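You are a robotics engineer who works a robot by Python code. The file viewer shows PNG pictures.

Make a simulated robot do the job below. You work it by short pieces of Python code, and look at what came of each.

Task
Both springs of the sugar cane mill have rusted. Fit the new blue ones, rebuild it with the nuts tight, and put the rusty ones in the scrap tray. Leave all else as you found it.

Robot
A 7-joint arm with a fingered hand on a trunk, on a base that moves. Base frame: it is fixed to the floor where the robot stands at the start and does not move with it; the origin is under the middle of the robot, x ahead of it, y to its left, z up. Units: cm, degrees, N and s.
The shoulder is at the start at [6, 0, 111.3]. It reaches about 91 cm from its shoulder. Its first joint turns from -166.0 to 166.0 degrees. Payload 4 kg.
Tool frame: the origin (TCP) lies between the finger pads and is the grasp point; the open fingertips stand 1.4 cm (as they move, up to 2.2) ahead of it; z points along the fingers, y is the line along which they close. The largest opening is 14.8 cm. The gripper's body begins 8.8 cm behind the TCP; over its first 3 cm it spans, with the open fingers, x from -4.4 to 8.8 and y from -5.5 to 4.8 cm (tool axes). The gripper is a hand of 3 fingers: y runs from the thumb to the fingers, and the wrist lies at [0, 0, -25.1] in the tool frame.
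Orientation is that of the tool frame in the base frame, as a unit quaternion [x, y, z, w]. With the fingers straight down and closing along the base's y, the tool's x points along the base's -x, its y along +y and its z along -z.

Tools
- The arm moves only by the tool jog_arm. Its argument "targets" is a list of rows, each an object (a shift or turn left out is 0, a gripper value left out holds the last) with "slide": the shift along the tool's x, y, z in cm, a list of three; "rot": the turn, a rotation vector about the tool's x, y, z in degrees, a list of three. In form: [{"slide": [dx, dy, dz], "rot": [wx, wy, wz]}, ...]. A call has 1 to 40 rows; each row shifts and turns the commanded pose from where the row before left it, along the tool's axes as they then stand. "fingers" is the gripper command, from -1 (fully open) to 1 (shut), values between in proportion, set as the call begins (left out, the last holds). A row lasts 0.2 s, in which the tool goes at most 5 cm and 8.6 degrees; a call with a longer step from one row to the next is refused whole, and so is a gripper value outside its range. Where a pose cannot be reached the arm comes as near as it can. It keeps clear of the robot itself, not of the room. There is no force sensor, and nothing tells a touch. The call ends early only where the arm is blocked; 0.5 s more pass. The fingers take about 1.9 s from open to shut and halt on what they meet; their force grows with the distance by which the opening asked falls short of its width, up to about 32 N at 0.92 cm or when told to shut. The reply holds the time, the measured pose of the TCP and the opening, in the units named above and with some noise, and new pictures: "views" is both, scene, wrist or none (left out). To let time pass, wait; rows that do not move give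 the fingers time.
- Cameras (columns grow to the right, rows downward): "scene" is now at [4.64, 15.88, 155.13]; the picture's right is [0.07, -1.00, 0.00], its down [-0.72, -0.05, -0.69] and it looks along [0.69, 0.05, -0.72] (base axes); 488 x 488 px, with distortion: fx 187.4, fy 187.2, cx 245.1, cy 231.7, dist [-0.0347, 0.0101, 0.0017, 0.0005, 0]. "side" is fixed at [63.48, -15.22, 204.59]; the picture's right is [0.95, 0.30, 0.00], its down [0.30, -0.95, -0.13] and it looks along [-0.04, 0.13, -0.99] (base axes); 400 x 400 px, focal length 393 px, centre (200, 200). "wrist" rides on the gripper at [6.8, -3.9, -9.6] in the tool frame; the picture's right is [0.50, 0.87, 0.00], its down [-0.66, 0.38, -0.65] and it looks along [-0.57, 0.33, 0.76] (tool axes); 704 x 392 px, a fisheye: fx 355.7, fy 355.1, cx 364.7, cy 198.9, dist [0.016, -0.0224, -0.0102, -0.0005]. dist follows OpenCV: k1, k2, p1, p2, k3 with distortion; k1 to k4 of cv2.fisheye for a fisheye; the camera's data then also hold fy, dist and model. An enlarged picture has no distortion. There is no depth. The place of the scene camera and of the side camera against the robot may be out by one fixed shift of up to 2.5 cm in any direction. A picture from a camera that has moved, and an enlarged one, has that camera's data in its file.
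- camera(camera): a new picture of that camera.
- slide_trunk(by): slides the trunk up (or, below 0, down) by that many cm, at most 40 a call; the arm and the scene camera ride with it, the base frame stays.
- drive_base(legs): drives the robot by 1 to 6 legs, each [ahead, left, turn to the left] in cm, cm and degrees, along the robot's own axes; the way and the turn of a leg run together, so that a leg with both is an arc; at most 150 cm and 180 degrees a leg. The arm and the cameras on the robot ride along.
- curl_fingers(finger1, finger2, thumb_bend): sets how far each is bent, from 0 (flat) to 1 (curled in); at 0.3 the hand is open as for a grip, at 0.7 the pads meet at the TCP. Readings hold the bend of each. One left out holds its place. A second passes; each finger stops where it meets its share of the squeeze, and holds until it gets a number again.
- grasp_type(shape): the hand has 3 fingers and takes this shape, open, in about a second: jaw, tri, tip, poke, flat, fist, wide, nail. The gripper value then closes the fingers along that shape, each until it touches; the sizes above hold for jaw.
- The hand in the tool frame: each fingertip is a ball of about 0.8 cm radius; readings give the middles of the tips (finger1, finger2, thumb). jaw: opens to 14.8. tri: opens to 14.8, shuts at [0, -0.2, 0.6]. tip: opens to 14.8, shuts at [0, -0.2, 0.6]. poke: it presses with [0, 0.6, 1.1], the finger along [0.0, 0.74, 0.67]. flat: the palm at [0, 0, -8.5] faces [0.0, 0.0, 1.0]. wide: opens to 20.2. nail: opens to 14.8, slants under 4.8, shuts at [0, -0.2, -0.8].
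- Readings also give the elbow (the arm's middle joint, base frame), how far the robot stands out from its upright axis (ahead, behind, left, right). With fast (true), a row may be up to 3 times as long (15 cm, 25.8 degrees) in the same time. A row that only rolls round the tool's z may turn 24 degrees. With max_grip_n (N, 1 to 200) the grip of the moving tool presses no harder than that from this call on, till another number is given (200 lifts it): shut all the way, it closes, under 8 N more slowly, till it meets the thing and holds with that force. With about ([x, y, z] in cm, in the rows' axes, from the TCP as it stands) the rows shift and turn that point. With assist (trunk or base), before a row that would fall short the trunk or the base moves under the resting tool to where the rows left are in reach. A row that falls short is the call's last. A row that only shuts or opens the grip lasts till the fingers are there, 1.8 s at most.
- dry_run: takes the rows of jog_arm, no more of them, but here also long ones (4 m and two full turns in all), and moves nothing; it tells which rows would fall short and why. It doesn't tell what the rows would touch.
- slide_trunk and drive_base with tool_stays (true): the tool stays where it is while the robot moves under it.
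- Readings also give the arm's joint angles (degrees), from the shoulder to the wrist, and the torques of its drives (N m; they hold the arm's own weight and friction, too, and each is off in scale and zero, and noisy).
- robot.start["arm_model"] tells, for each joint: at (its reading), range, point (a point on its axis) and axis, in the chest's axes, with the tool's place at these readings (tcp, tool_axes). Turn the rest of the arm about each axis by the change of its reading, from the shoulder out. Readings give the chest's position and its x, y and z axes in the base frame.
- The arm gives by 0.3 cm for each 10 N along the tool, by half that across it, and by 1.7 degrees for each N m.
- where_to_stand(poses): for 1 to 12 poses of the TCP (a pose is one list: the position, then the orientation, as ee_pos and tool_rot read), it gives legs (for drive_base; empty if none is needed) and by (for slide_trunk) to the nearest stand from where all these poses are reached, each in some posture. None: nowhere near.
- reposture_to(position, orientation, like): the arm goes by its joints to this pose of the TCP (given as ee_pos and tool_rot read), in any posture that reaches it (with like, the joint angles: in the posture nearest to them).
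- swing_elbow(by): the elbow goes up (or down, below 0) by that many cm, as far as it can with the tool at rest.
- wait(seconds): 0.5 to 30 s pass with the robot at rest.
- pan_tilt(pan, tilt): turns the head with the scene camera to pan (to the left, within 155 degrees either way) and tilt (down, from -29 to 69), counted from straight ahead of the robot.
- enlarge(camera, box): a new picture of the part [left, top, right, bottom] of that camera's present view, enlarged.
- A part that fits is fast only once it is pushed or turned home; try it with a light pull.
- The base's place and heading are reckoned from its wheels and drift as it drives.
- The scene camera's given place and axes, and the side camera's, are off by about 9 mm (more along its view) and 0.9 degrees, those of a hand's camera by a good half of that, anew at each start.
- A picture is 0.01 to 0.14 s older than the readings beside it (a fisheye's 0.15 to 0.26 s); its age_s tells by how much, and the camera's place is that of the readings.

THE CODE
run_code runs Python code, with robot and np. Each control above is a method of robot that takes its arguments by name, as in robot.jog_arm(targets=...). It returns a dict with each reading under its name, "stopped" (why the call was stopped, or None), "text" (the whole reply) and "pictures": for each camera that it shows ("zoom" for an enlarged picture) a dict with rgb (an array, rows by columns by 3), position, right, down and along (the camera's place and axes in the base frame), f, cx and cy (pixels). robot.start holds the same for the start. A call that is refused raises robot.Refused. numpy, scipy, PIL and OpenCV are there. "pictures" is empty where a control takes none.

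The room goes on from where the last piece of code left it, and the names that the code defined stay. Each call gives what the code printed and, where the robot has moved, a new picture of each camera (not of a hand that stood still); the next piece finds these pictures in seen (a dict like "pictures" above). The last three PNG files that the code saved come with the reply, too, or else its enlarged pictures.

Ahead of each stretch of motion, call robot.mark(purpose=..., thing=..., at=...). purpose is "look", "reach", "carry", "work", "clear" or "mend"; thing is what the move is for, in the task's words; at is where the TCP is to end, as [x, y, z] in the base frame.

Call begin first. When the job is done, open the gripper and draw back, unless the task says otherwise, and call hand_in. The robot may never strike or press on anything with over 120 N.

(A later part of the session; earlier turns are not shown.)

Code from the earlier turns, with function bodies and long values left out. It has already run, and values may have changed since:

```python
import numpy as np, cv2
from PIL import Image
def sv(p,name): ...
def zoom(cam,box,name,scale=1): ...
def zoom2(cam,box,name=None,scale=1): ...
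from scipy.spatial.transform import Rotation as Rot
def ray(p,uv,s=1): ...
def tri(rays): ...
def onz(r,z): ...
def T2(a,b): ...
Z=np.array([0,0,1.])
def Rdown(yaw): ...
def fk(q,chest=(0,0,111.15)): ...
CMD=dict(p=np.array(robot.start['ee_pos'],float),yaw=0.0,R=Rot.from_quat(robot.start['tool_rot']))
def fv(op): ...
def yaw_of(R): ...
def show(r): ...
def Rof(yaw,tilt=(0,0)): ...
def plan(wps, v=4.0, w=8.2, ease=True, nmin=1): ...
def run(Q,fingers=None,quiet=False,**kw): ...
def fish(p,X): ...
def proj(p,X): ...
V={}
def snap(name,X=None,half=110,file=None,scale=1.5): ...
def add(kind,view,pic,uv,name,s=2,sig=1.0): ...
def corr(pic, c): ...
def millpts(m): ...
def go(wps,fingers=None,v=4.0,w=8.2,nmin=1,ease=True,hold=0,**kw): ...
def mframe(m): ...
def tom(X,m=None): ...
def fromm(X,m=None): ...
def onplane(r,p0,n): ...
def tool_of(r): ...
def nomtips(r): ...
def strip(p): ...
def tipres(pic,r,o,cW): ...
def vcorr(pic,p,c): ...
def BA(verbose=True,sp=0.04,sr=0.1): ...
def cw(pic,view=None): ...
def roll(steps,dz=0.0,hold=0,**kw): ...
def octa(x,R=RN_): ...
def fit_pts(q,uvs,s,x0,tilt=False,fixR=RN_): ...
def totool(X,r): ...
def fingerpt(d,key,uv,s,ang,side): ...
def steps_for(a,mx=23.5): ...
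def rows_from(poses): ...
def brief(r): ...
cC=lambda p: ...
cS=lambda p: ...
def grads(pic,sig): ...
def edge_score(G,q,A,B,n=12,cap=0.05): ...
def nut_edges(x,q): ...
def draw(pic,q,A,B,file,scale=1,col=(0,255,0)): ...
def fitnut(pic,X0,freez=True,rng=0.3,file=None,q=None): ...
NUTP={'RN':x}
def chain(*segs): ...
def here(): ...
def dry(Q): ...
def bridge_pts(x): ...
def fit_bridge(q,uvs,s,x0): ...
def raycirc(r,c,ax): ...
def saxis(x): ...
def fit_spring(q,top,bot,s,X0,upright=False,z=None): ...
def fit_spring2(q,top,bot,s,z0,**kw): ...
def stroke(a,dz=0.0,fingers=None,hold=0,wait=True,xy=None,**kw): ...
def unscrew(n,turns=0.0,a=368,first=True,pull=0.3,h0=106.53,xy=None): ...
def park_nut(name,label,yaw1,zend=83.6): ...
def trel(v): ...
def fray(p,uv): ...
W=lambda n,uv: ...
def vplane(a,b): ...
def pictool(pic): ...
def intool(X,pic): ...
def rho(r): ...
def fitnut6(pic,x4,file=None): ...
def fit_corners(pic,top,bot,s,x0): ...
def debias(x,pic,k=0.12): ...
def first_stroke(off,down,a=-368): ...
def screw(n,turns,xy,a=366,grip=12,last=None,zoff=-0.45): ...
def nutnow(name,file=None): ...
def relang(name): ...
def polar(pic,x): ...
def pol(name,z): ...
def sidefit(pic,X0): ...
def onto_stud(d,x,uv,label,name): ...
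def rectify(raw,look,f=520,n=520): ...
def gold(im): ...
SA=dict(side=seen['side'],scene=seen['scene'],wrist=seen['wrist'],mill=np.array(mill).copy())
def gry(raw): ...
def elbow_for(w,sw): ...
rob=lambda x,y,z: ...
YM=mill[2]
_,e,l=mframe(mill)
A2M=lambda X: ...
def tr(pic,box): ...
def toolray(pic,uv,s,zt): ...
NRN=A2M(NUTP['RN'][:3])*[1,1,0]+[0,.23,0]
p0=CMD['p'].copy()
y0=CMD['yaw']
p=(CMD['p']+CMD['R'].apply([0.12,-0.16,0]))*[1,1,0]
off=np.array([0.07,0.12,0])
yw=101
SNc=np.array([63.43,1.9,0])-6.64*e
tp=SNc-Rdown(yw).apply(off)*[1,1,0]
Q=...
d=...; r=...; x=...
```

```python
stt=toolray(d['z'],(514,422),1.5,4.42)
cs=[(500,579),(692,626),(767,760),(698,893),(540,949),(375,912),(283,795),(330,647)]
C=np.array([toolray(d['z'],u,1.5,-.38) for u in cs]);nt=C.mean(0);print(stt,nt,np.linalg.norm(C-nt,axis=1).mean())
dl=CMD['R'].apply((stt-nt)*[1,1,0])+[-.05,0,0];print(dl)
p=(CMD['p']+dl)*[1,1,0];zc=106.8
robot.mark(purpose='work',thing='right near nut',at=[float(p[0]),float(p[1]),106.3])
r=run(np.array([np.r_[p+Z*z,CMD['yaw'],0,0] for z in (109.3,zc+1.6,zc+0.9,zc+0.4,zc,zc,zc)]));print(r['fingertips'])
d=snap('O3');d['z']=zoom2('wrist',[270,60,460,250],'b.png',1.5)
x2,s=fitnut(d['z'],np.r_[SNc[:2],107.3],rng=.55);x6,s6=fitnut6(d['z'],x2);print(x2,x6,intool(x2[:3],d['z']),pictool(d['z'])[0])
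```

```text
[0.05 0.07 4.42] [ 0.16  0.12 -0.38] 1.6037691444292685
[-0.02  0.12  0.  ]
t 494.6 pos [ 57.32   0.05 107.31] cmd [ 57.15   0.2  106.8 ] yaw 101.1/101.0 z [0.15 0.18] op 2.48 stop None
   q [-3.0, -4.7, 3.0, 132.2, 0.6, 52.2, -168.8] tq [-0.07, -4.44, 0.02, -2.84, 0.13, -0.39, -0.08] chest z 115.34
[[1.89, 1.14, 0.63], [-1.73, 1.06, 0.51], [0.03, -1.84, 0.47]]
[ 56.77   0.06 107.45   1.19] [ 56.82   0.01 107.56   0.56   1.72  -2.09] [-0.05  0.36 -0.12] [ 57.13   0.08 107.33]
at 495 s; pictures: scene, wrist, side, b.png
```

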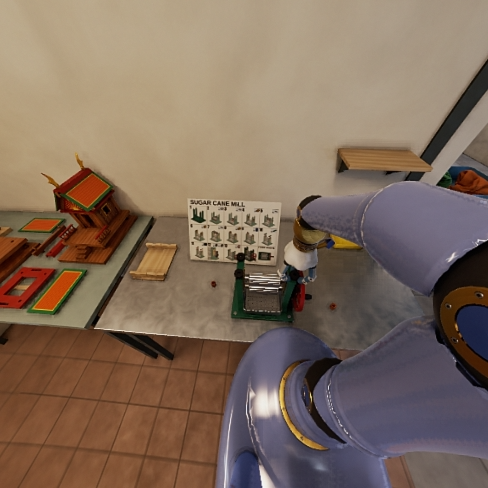

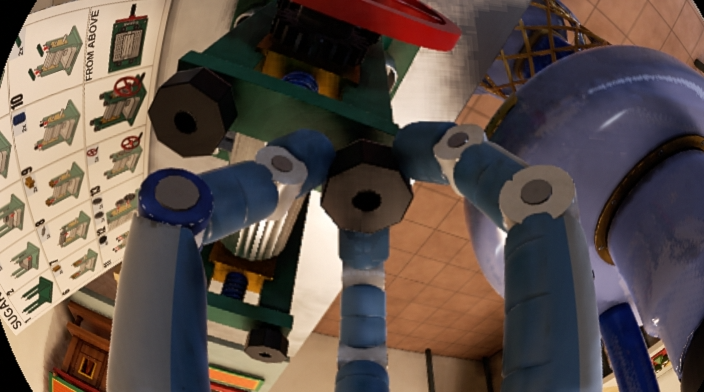

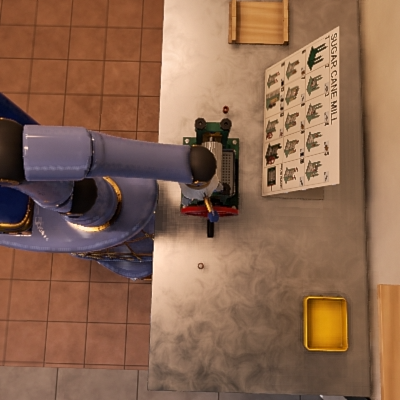

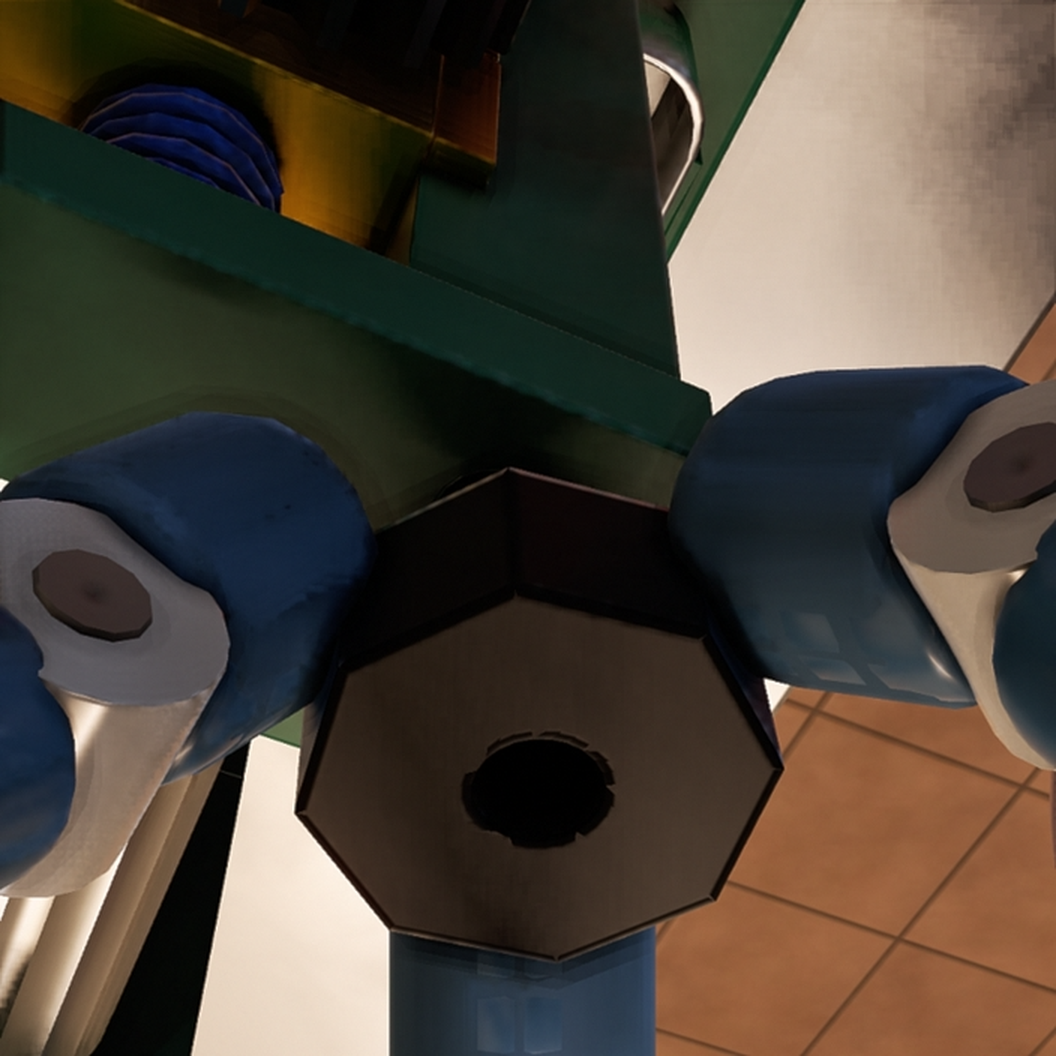

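```python
dO2=V['O2'];cs3=[(515,594),(703,636),(782,768),(714,901),(557,960),(390,928),(297,811),(342,664)]
for zt2 in (4.42,):
    cor=toolray(dO2['z'],(697,235),1.5,zt2+2.37);stt=toolray(dO2['z'],(514,422),1.5,zt2);rel=stt-cor
    for zn in (-.5,-.4,-.3):
        C=np.array([toolray(d['z'],u,1.5,zn) for u in cs3]);c3=toolray(d['z'],(709,392),1.5,zn+2.0+2.37)
        print(zt2,zn,'R %.3f'%np.linalg.norm(C-C.mean(0),axis=1).mean(),'nut',C.mean(0),'stud',c3+rel,'stud-nut base',CMD['R'].apply((c3+rel-C.mean(0))*[1,1,0]))
```

```text
4.42 -0.5 R 1.594 nut [ 0.2  0.2 -0.5] stud [-0.04  0.01  1.5 ] stud-nut base [0.15 0.27 0.  ]
4.42 -0.4 R 1.611 nut [ 0.12  0.25 -0.4 ] stud [-0.08  0.04  1.6 ] stud-nut base [0.16 0.24 0.  ]
4.42 -0.3 R 1.629 nut [ 0.05  0.29 -0.3 ] stud [-0.13  0.08  1.7 ] stud-nut base [0.17 0.21 0.  ]
at 495 s; pictures: none, as the robot has not moved
```

```python
p=CMD['p'].copy();dl=np.array([0.09,0.17,0])
r=run(np.array([np.r_[p+dl*f+Z*dz,CMD['yaw'],0,0] for f,dz in ((.4,.22),(1,.25),(1,.12),(1,0),(1,0),(1,0))]));print(r['fingertips'])
d=snap('O4');d['z']=zoom2('wrist',[270,60,460,250],'b.png',1.5)
x2,s=fitnut(d['z'],np.r_[SNc[:2],107.3],rng=.55);x6,s6=fitnut6(d['z'],x2);print(x2,x6,intool(x2[:3],d['z']),pictool(d['z'])[0])
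```

```text
t 497.0 pos [ 57.5    0.35 106.85] cmd [ 57.24   0.37 106.8 ] yaw 101.0/101.0 z [-0.1   0.23] op 2.44 stop None
   q [-3.2, -3.7, 3.2, 132.2, 0.5, 51.4, -168.4] tq [-0.46, -7.5, 0.31, -5.41, 0.27, -0.58, -0.03] chest z 115.33
[[1.89, 1.14, 0.63], [-1.86, 1.09, 0.62], [0.0, -1.99, 0.65]]
[ 57.14   0.28 107.1    0.17] [ 57.15   0.27 107.11  -0.19  -1.04  -1.65] [ 0.02  0.19 -0.3 ] [ 57.32   0.34 106.8 ]
at 497 s; pictures: scene, wrist, side, b.png
```

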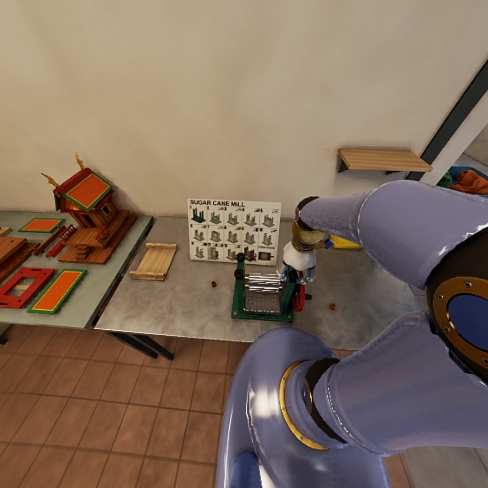

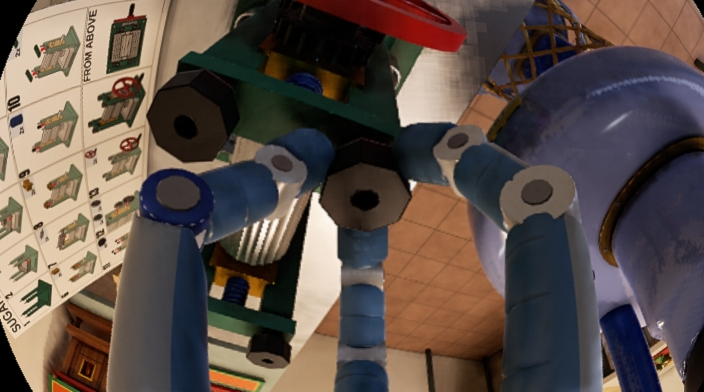

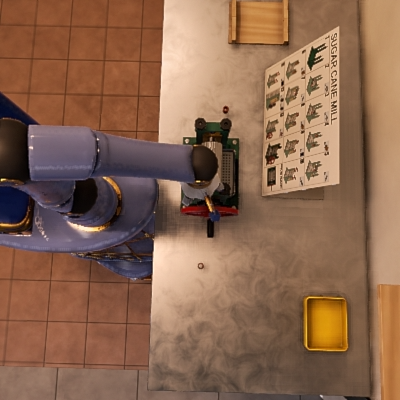

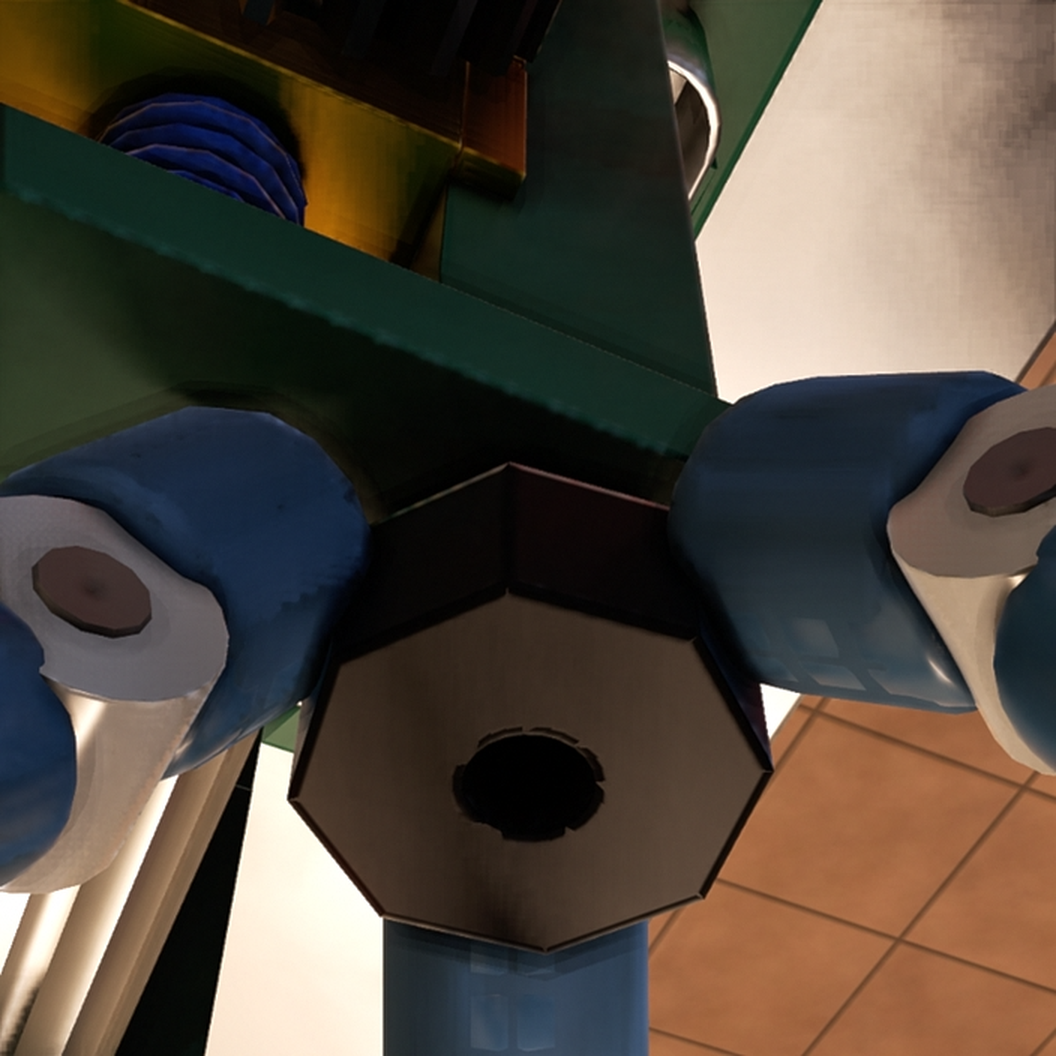

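```python
r,Sc=first_stroke(np.array([0.11,0.2,0]),0.32,a=-336);brief(r);print(Sc,r['fingertips'])
x=nutnow('O5','a.png');print(intool(x[:3],V['O5']['z']),x)
```

```text
t 501.5 pos [ 57.32   0.37 106.51] cmd [ 57.17   0.43 106.36] yaw 125.3/-235.0 z [ 0.26 -0.  ] op 2.39 stop None
   q [10.7, -3.8, 17.2, 132.7, 1.2, 50.7, 166.9] tq [-1.1, -5.29, 0.94, -4.82, 0.74, -0.47, -0.02] chest z 115.33
t 501.5 z 106.51 cmd 106.36 xy [57.32, 0.37] J7 166.9 tq [-1.1, -5.29, 0.94, -4.82, 0.74, -0.47, -0.02] op 2.39 None
[ 57.07   0.23 106.8 ] [[1.89, 1.14, 0.63], [-1.73, 1.21, 0.61], [-0.04, -1.74, 0.49]]
nut [ 56.95   0.23 106.87] ang 27.2 rel 36.7 hand yaw 125.5 s 0.60
[ 0.12  0.25 -0.4 ] [ 57.03   0.2  106.96  27.22]
at 502 s; pictures: scene, wrist, side, a.png
```

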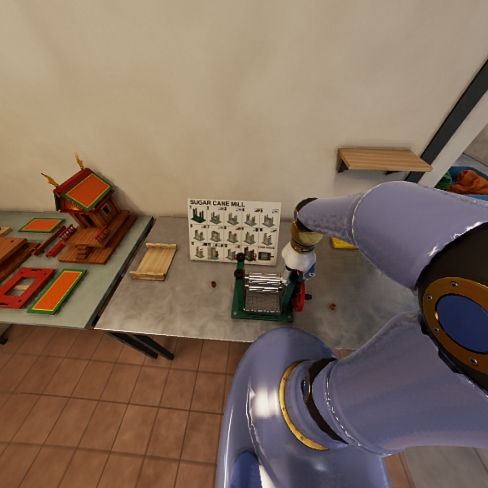

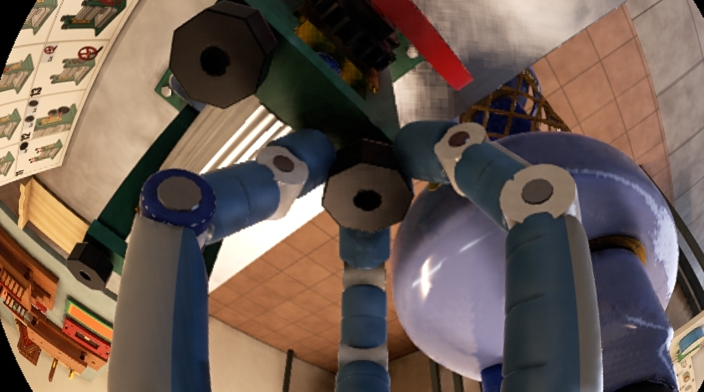

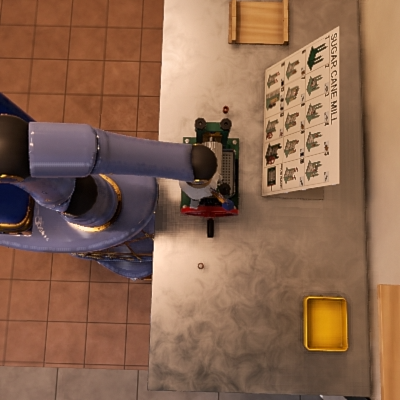

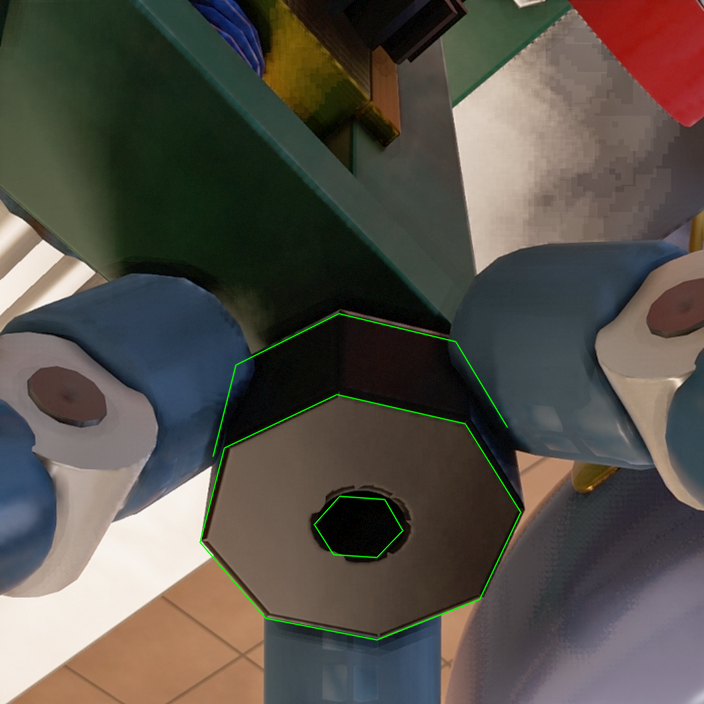

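```python
turns,r=screw(3,336/360,[57.03,0.14],a=336,zoff=-0.28);print(turns*360)
x=nutnow('O6','a.png');print(intool(x[:3],V['O6']['z']),x)
```

```text
t 510.5 z 106.49 cmd 106.52 xy [56.98, 0.03] J7 166.6 tq [0.22, -6.32, -0.32, -5.72, -0.04, -0.78, -0.02] op 2.61 None
t 519.5 z 106.33 cmd 106.40 xy [57.1, 0.2] J7 166.8 tq [-0.23, -5.79, 0.03, -4.38, 0.24, 0.14, -0.05] op 2.63 None
t 528.6 z 106.25 cmd 106.28 xy [57.02, 0.04] J7 166.3 tq [-0.15, -7.68, -0.22, -5.4, 0.26, -0.19, -0.06] op 2.54 None
1344.0
nut [ 57.     0.3  106.62] ang 19.9 rel 29.4 hand yaw 125.5 s 0.63
[ 0.07 -0.02 -0.35] [ 57.07   0.27 106.71  19.91]
at 529 s; pictures: scene, wrist, side, a.png
```

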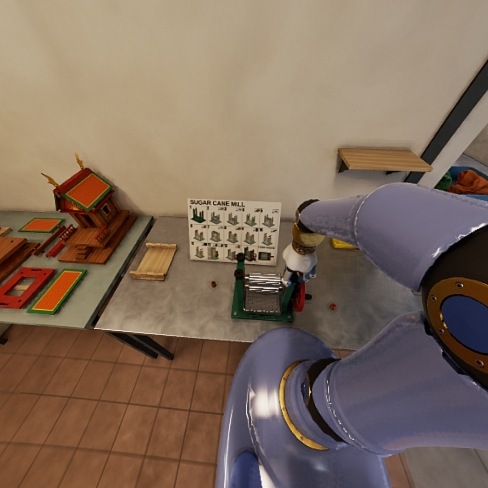

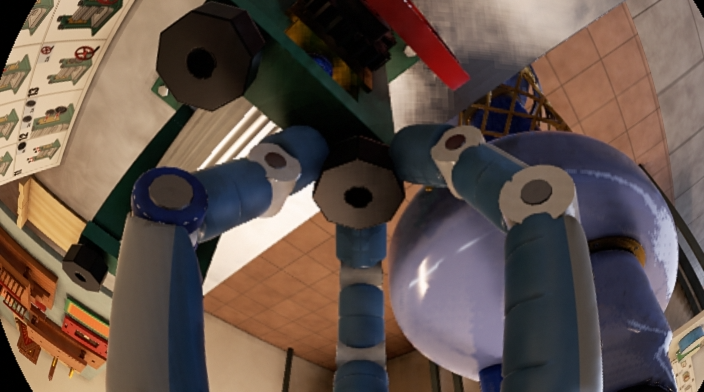

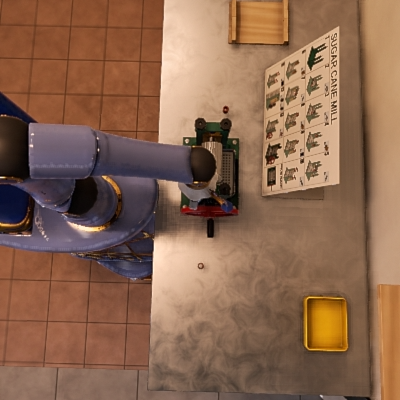

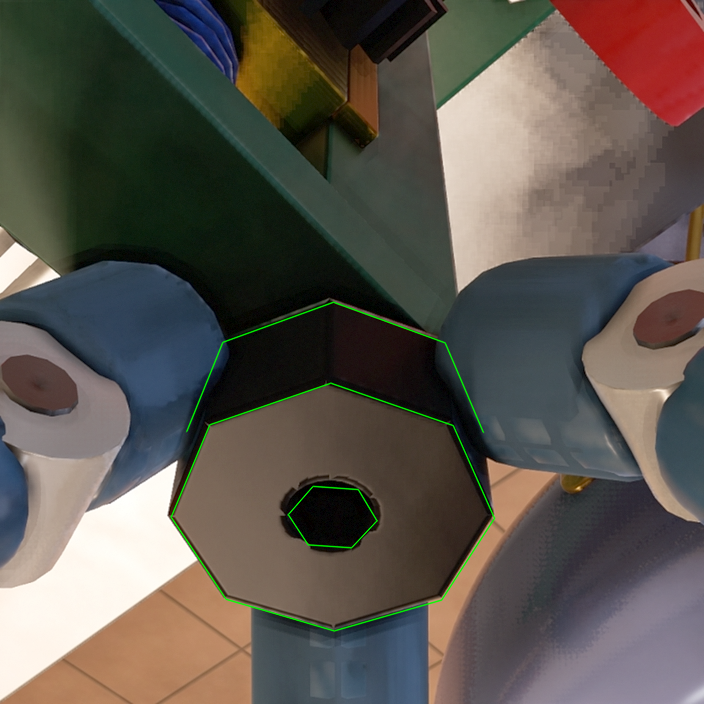

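```python
r=stroke(330,dz=0.12,fingers=fv(4.0),quiet=True,xy=[57.03,0.16]);brief(r)
r=stroke(-225,dz=-0.04,fingers=1.0,quiet=True,max_grip_n=200,hold=1);brief(r)
x=nutnow('O7','a.png')
```

```text
t 533.1 z 106.37 cmd 106.40 xy [57.1, 0.17] J7 -161.9 tq [0.07, -6.97, 0.39, -4.72, 0.02, 0.01, -0.05] op 3.91 None
t 536.4 z 106.26 cmd 106.36 xy [57.15, -0.01] J7 62.0 tq [-3.2, -7.59, 3.1, -4.86, 2.8, 0.13, 0.27] op 2.84 None
nut [ 57.03  -0.06 106.51] ang 2.0 rel 41.4 hand yaw -129.4 s 0.58
at 536 s; pictures: scene, wrist, side, a.png
```

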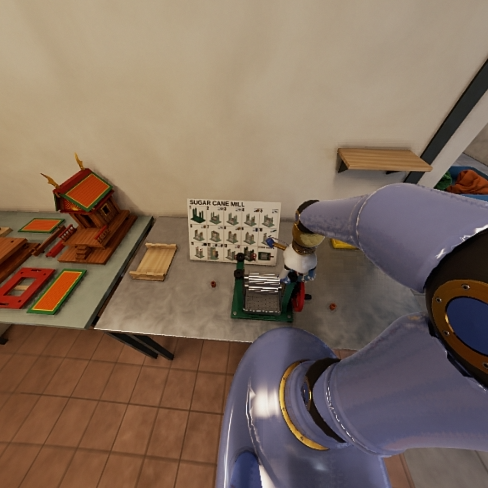

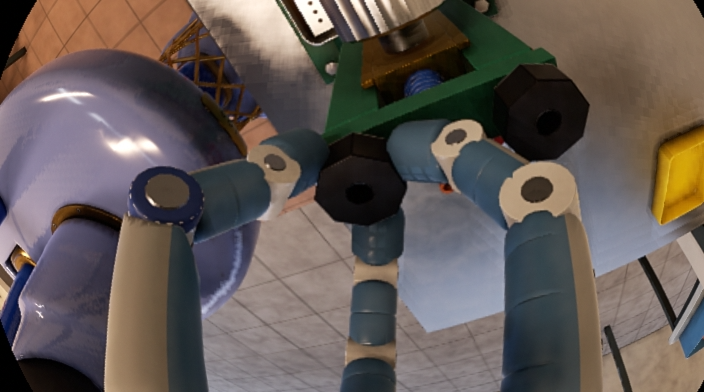

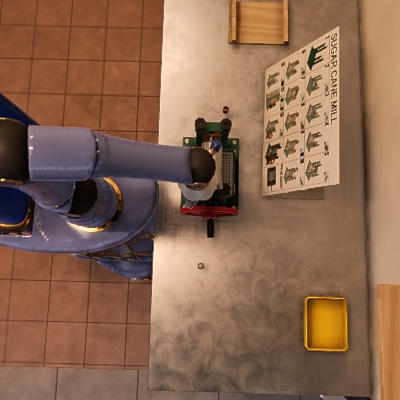

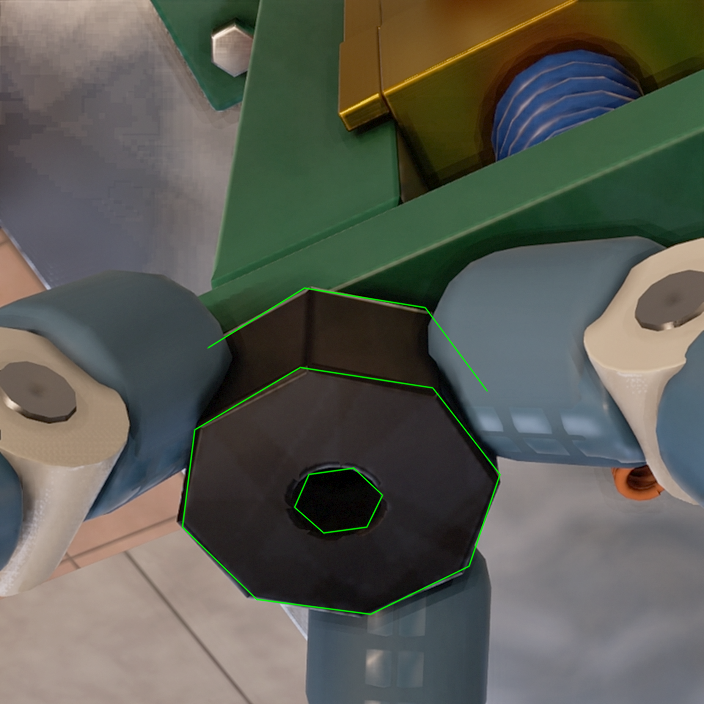

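```python
Sc=CMD['p'].copy();y0=CMD['yaw'];sh=-0.22*l
Q=np.array([np.r_[Sc+Rot.from_euler('z',t,degrees=True).apply(sh)*min(1,(i+1)/2),y0+t,0,0] for i,t in enumerate(np.cumsum(steps_for(-82)))])
r=run(np.vstack([Q,Q[-1:]]),fast=True,quiet=True);brief(r)
x=nutnow('O8','a.png')
```

```text
t 538.1 z 106.17 cmd 106.36 xy [56.68, 0.14] J7 142.9 tq [1.22, -7.95, -1.6, -7.62, 0.28, -0.99, 0.8] op 2.88 None
nut [ 57.04   0.1  106.44] ang 21.2 rel 6.6 hand yaw 149.6 s 0.59
at 538 s; pictures: scene, wrist, side, a.png
```

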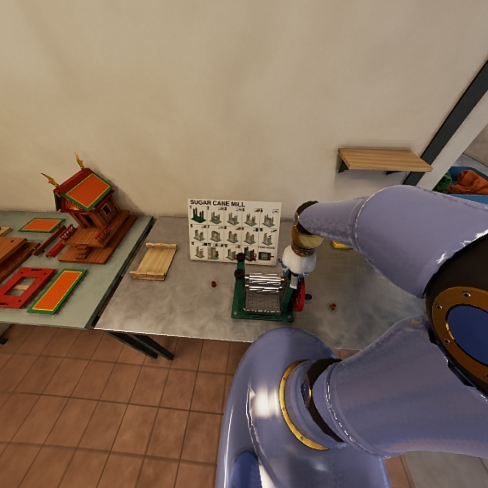

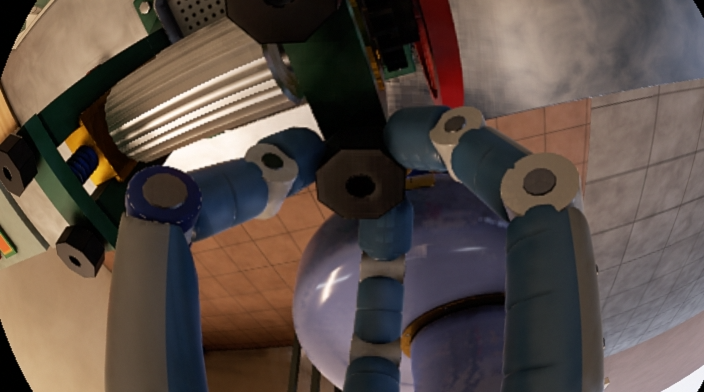

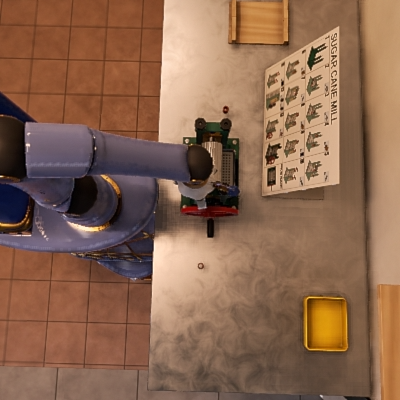

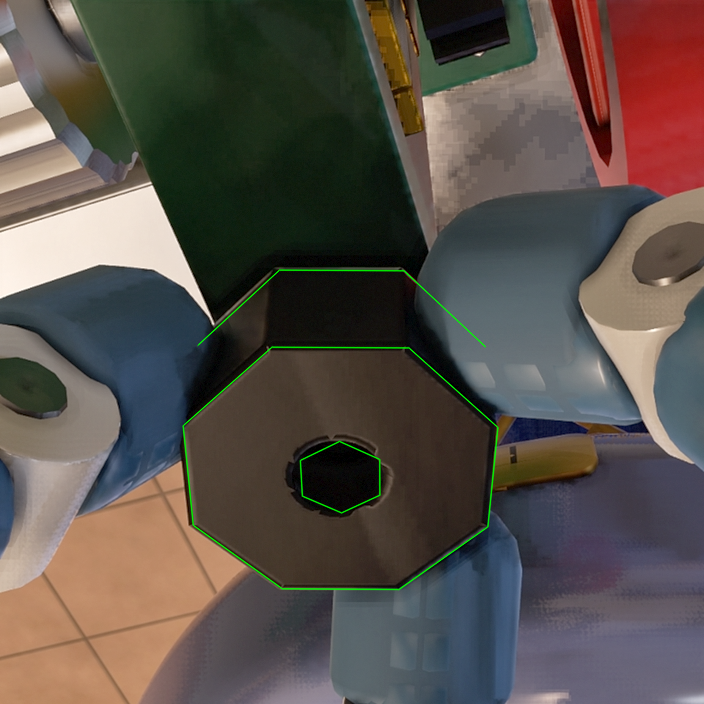

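```python
rawN=V['N8']['raw']
def fcw(raw):
    try: return cw(raw)
    except Exception as ex: return raw
print('L',tom(onz(fray(fcw(rawN),(93,29)),83.1)),'R',tom(onz(fray(fcw(rawN),(541,113)),83.1)))
t1=zoom2('side',[290,285,365,360],'a.png',1.5)
t2=zoom2('scene',[320,215,380,260],'b.png',1.5)
RT={k:rectify(V[k]['raw'],fromm([34,-44,84]),f=1300,n=520) for k in ['N7','M3','M0']}
Image.fromarray(np.hstack([RT[k]['rgb'] for k in RT])).save('c.png')
```

```text
L [ 4.53 21.56 83.1 ] R [ -2.12 -28.44  83.1 ]
at 538 s; pictures: a.png, b.png, c.png
```

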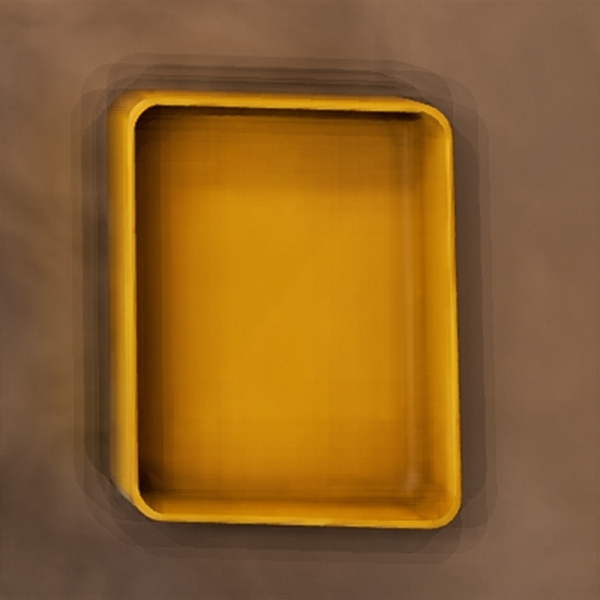

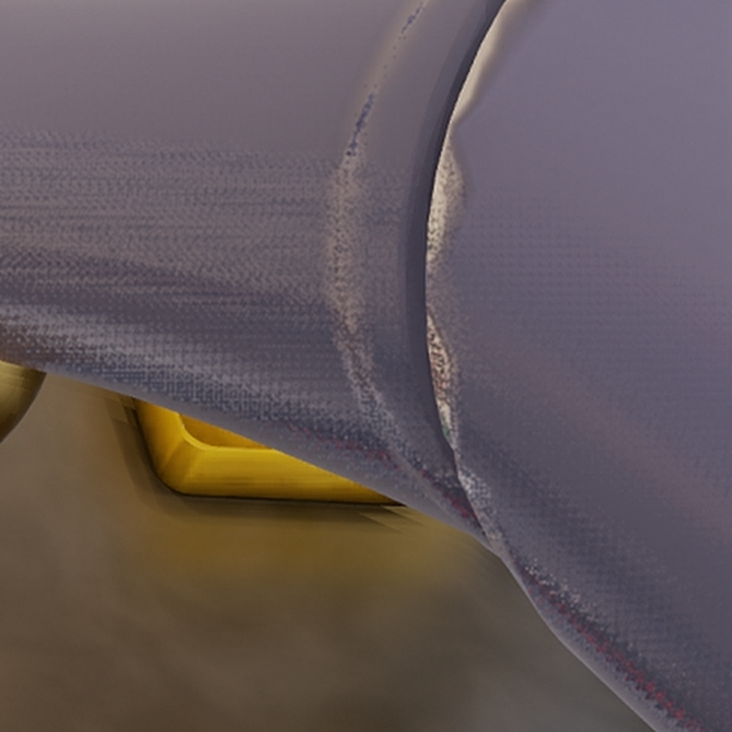

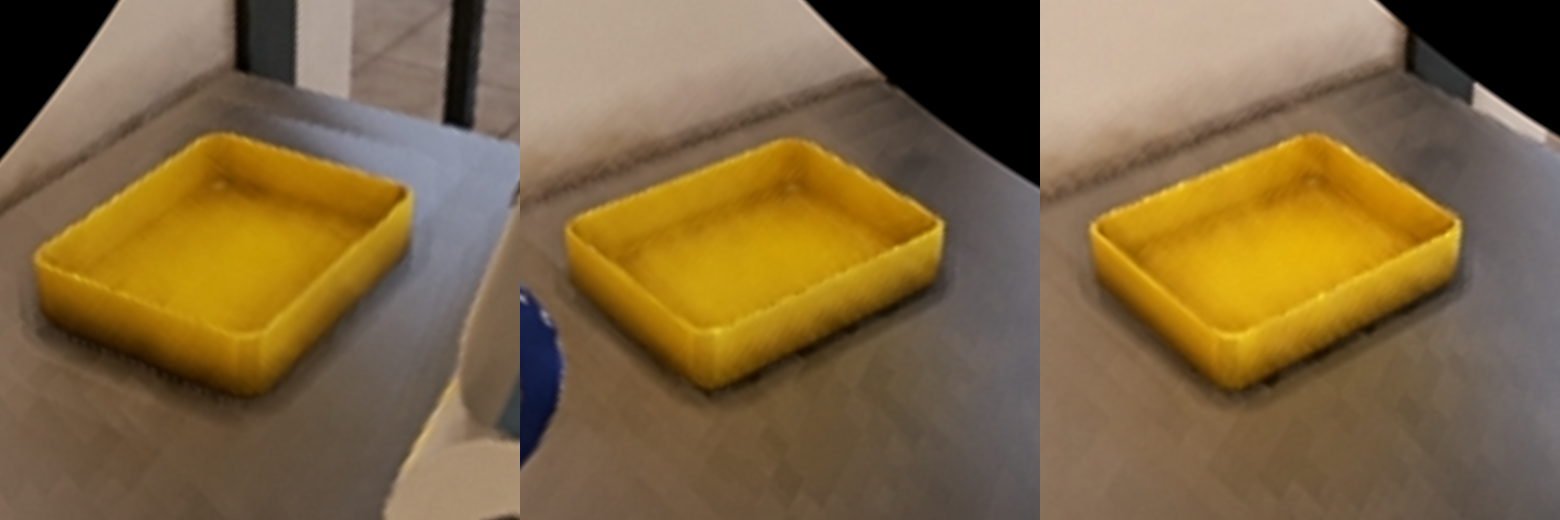

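```python
for k,(a,b_) in dict(N7=((252,338),(253,397)),M3=((183,335),(187,390))).items():
    bpt=onz(ray(RT[k],b_),81.9);o,dv=ray(RT[k],a);t=np.linalg.norm((bpt-o)[:2])/np.linalg.norm(dv[:2]);print(k,tom(bpt),tom(o+dv*t))
q=cS(t1)
print([np.round(tom(onz(ray(q,u,1.5),85.3),SA['mill']),1) for u in [(135,105),(445,110),(452,520),(137,513)]])
print([np.round(tom(onz(ray(RT['M3'],u),85.3)),1) for u in [(50,228),(272,138),(422,220),(183,335)]])
RL=fromm([4.45,21.5,0]);RR=fromm([-2.2,-28.45,0]);YS=-159
p0=CMD['p'].copy();y0=CMD['yaw']
QL=plan([(p0+Z*3.2,y0),(fromm([-1,3,110.5]),-195),(fromm([2.5,15,109.5]),-175),(RL+Z*98,YS),(RL+Z*88,YS)],v=4.2,w=8)
print(np.round([np.r_[tom(k[:3]),k[3]] for k in QL],1))
dry(np.vstack([QL,[np.r_[RL+Z*83.7,YS,0,0]]]))
```

```text
N7 [ 30.13 -37.49  81.9 ] [ 30.16 -37.47  84.96]
M3 [ 30.31 -36.97  81.9 ] [ 30.35 -36.9   84.93]
[array([ 29.5, -37.2,  85.3]), array([ 41. , -37.1,  85.3]), array([ 40.9, -51.7,  85.3]), array([ 29.4, -51.8,  85.3])]
[array([ 40.9, -36.6,  85.3]), array([ 41.4, -50.7,  85.3]), array([ 30.3, -51.1,  85.3]), array([ 29.9, -36.6,  85.3])]
[[  -3.5   -8.4  108.6 -212. ]
 [  -2.9   -5.5  110.2 -207.8]
 [  -2.1   -1.5  110.4 -201.9]
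 [  -1.2    2.5  110.5 -195.9]
 [  -0.     6.4  110.4 -189.7]
 [   1.1   10.2  110.2 -183.5]
 [   2.2   14.1  109.7 -176.8]
 [   3.2   17.4  107.8 -169.5]
 [   3.9   19.6  104.5 -163.9]
 [   4.3   21.1  100.7 -160.1]
 [   4.5   21.5   96.7 -159. ]
 [   4.5   21.5   92.7 -159. ]
 [   4.5   21.5   89.6 -159. ]
 [   4.5   21.5   88.  -159. ]]
15 every row is in reach
at 538 s; pictures: scene, wrist, side
```

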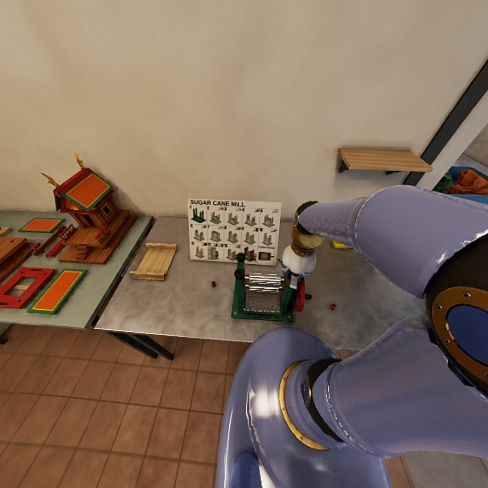

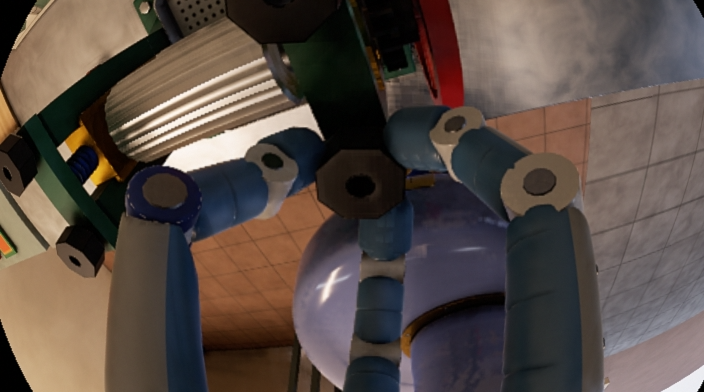

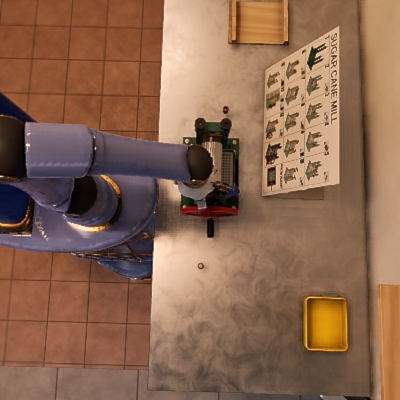

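```python
robot.mark(purpose='clear',thing='right near nut',at=[float(p0[0]),float(p0[1]),109.5])
r=run(np.vstack([here(),here()]),fingers=fv(4.6),quiet=True) if False else None
robot.mark(purpose='reach',thing='left rusty spring',at=[float(RL[0]),float(RL[1]),83.75])
r=run(np.vstack([here(),here(),QL,QL[-1:],QL[-1:]]),fingers=fv(4.6))
d=snap('R0');d['z']=zoom2('wrist',[270,30,460,220],'a.png',1.0)
```

```text
t 542.6 pos [55.65 31.29 88.3 ] cmd [55.89 30.96 88.  ] yaw -158.6/-159.0 z [-0.02  0.11] op 4.55 stop None
   q [-25.0, 47.9, 24.7, 96.9, -28.0, 41.3, 149.0] tq [0.26, -18.3, 2.79, -3.36, 0.07, -0.13, -0.08] chest z 115.34
at 543 s; pictures: scene, wrist, side, a.png
```

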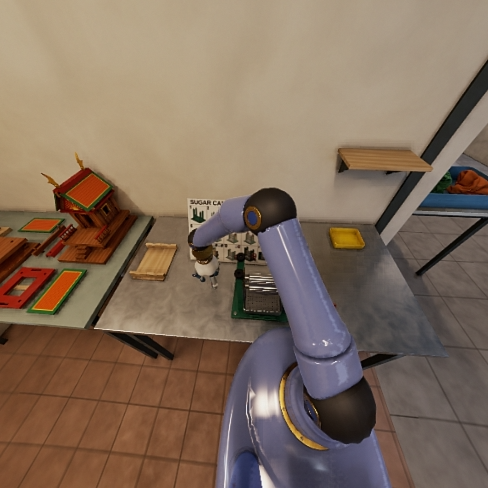

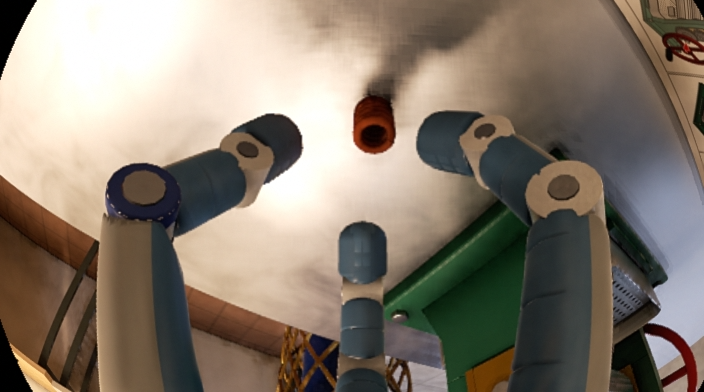

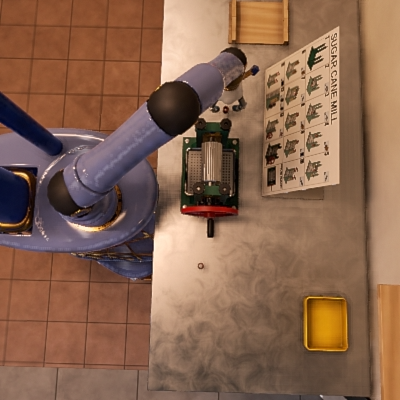

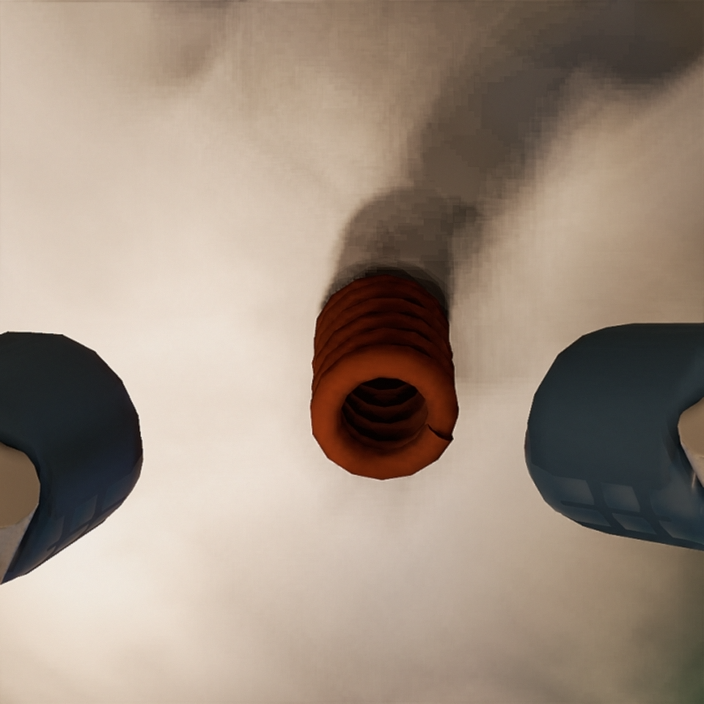

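```python
pt,Rt=pictool(d['z']);zt=(pt[2]+r['ee_pos'][2])/2
c=toolray(d['z'],(385,412),1,zt-84.15);print(c,zt)
p=(CMD['p']+CMD['R'].apply([c[0],c[1]-.1,0]))*[1,1,0];zc=83.8-(zt-CMD['p'][2])
r=run(np.array([np.r_[p+Z*z,YS,0,0] for z in (86.9,85.4,84.2,zc,zc)]))
r=run(np.vstack([here()]*3),fingers=1.0,max_grip_n=10);print(r['fingertips'])
d=snap('R1');d['z']=zoom2('wrist',[245,50,475,280],'a.png',1.0)
```

```text
[0.29 0.57 4.11] 88.26102112247477
t 543.8 pos [56.25 30.83 83.67] cmd [56.33 30.63 83.54] yaw -158.4/-159.0 z [0. 0.] op 4.55 stop None
   q [-25.7, 53.2, 22.5, 96.3, -30.8, 36.7, 150.3] tq [-0.28, -18.99, 2.5, -3.18, 0.0, -0.13, -0.02] chest z 115.34
t 545.8 pos [56.25 30.84 83.7 ] cmd [56.33 30.63 83.54] yaw -158.6/-159.0 z [0.09 0.13] op 1.44 stop None
   q [-25.7, 53.2, 22.5, 96.4, -30.9, 36.6, 150.3] tq [-0.05, -18.54, 2.45, -3.43, 0.07, -0.04, -0.04] chest z 115.34
[[1.19, 0.69, 0.64], [-1.42, 0.81, 0.5], [-0.07, -1.35, 0.67]]
at 546 s; pictures: scene, wrist, side, a.png
```

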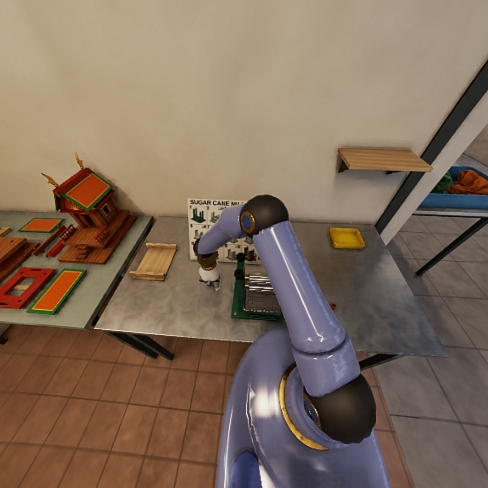

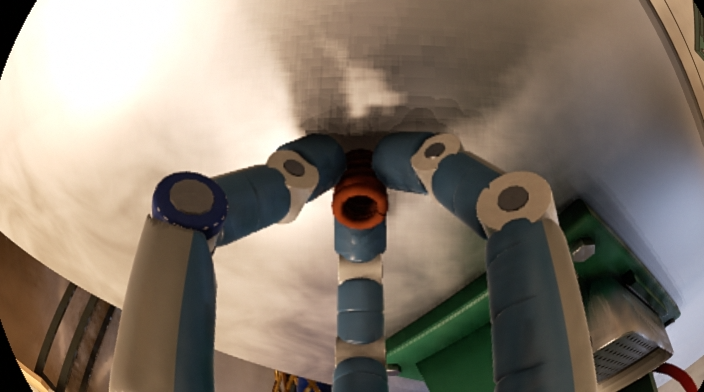

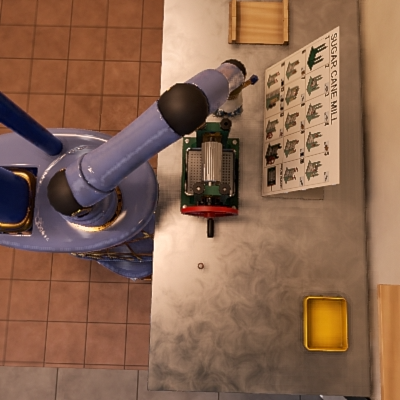

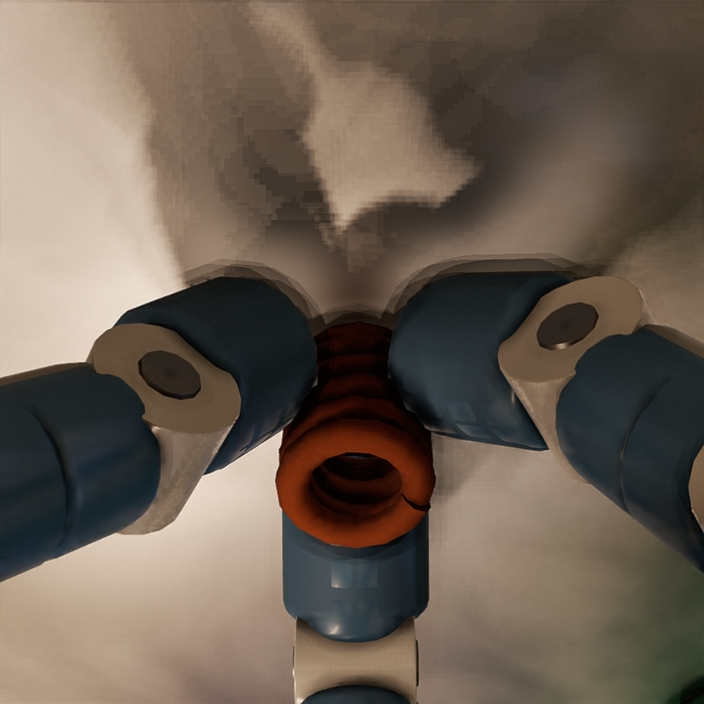

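```python
az=np.radians(YM-27);AX=np.array([np.sin(az),-np.cos(az)])
TL=fromm([35.2,-47,0])
Q=plan([(CMD['p']+Z*9,YS),(fromm([4.8,19.5,106]),YS),(fromm([5.5,12,111.3]),YS),(fromm([8,-8,111.3]),YS,AX*3),(fromm([15,-24,106]),YS,AX*12),(fromm([27,-39,96.5]),YS,AX*23),(TL+Z*89.5-[.5,0,0],YS,AX*27)],v=4.6,w=6)
print(np.round([np.r_[tom(k[:3]),np.linalg.norm(k[4:])] for k in Q],1))
if dry(np.vstack([Q,[np.r_[TL+Z*85,YS,AX*27]]])):
    robot.mark(purpose='carry',thing='left rusty spring',at=[float(TL[0]),float(TL[1]),85.0])
    r=run(np.vstack([Q,Q[-1:],Q[-1:]]))
    d=snap('R2');d['z']=zoom2('wrist',[190,0,550,300],'a.png',1.4)
```

```text
[[  4.8  21.1  86.    0. ]
 [  4.8  21.1  90.4   0. ]
 [  4.8  21.   94.9   0. ]
 [  4.8  20.7  99.3   0. ]
 [  4.8  20.  103.7   0. ]
 [  4.9  18.4 107.8   0. ]
 [  5.2  14.9 110.5   0. ]
 [  5.6  10.7 111.3   0. ]
 [  6.    6.2 111.3   0.4]
 [  6.4   1.8 111.3   1. ]
 [  7.   -2.6 111.3   1.8]
 [  7.8  -7.  111.3   2.7]
 [  9.  -11.2 111.    4.1]
 [ 10.5 -15.2 109.9   6.2]
 [ 12.2 -19.  108.3   8.6]
 [ 14.2 -22.6 106.6  11.1]
 [ 16.4 -26.1 105.   13.5]
 [ 18.8 -29.4 103.1  15.9]
 [ 21.3 -32.5 101.2  18.4]
 [ 23.9 -35.5  99.1  20.7]
 [ 26.5 -38.4  97.   22.6]
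 [ 29.  -41.2  94.7  24.3]
 [ 31.7 -43.9  92.4  25.7]
 [ 33.7 -45.8  90.5  26.6]
 [ 34.7 -46.9  89.5  27. ]]
26 every row is in reach
t 551.3 pos [104.63 -25.19  89.34] cmd [104.53 -25.81  89.5 ] yaw -155.8/-159.0 z [25.66 -4.49] op 1.46 stop None
   q [33.2, 72.8, 16.1, 43.4, -20.8, 38.6, 66.5] tq [-0.6, -23.55, 1.4, -5.54, 0.0, -0.54, -0.02] chest z 115.38
at 551 s; pictures: scene, wrist, side, a.png
```

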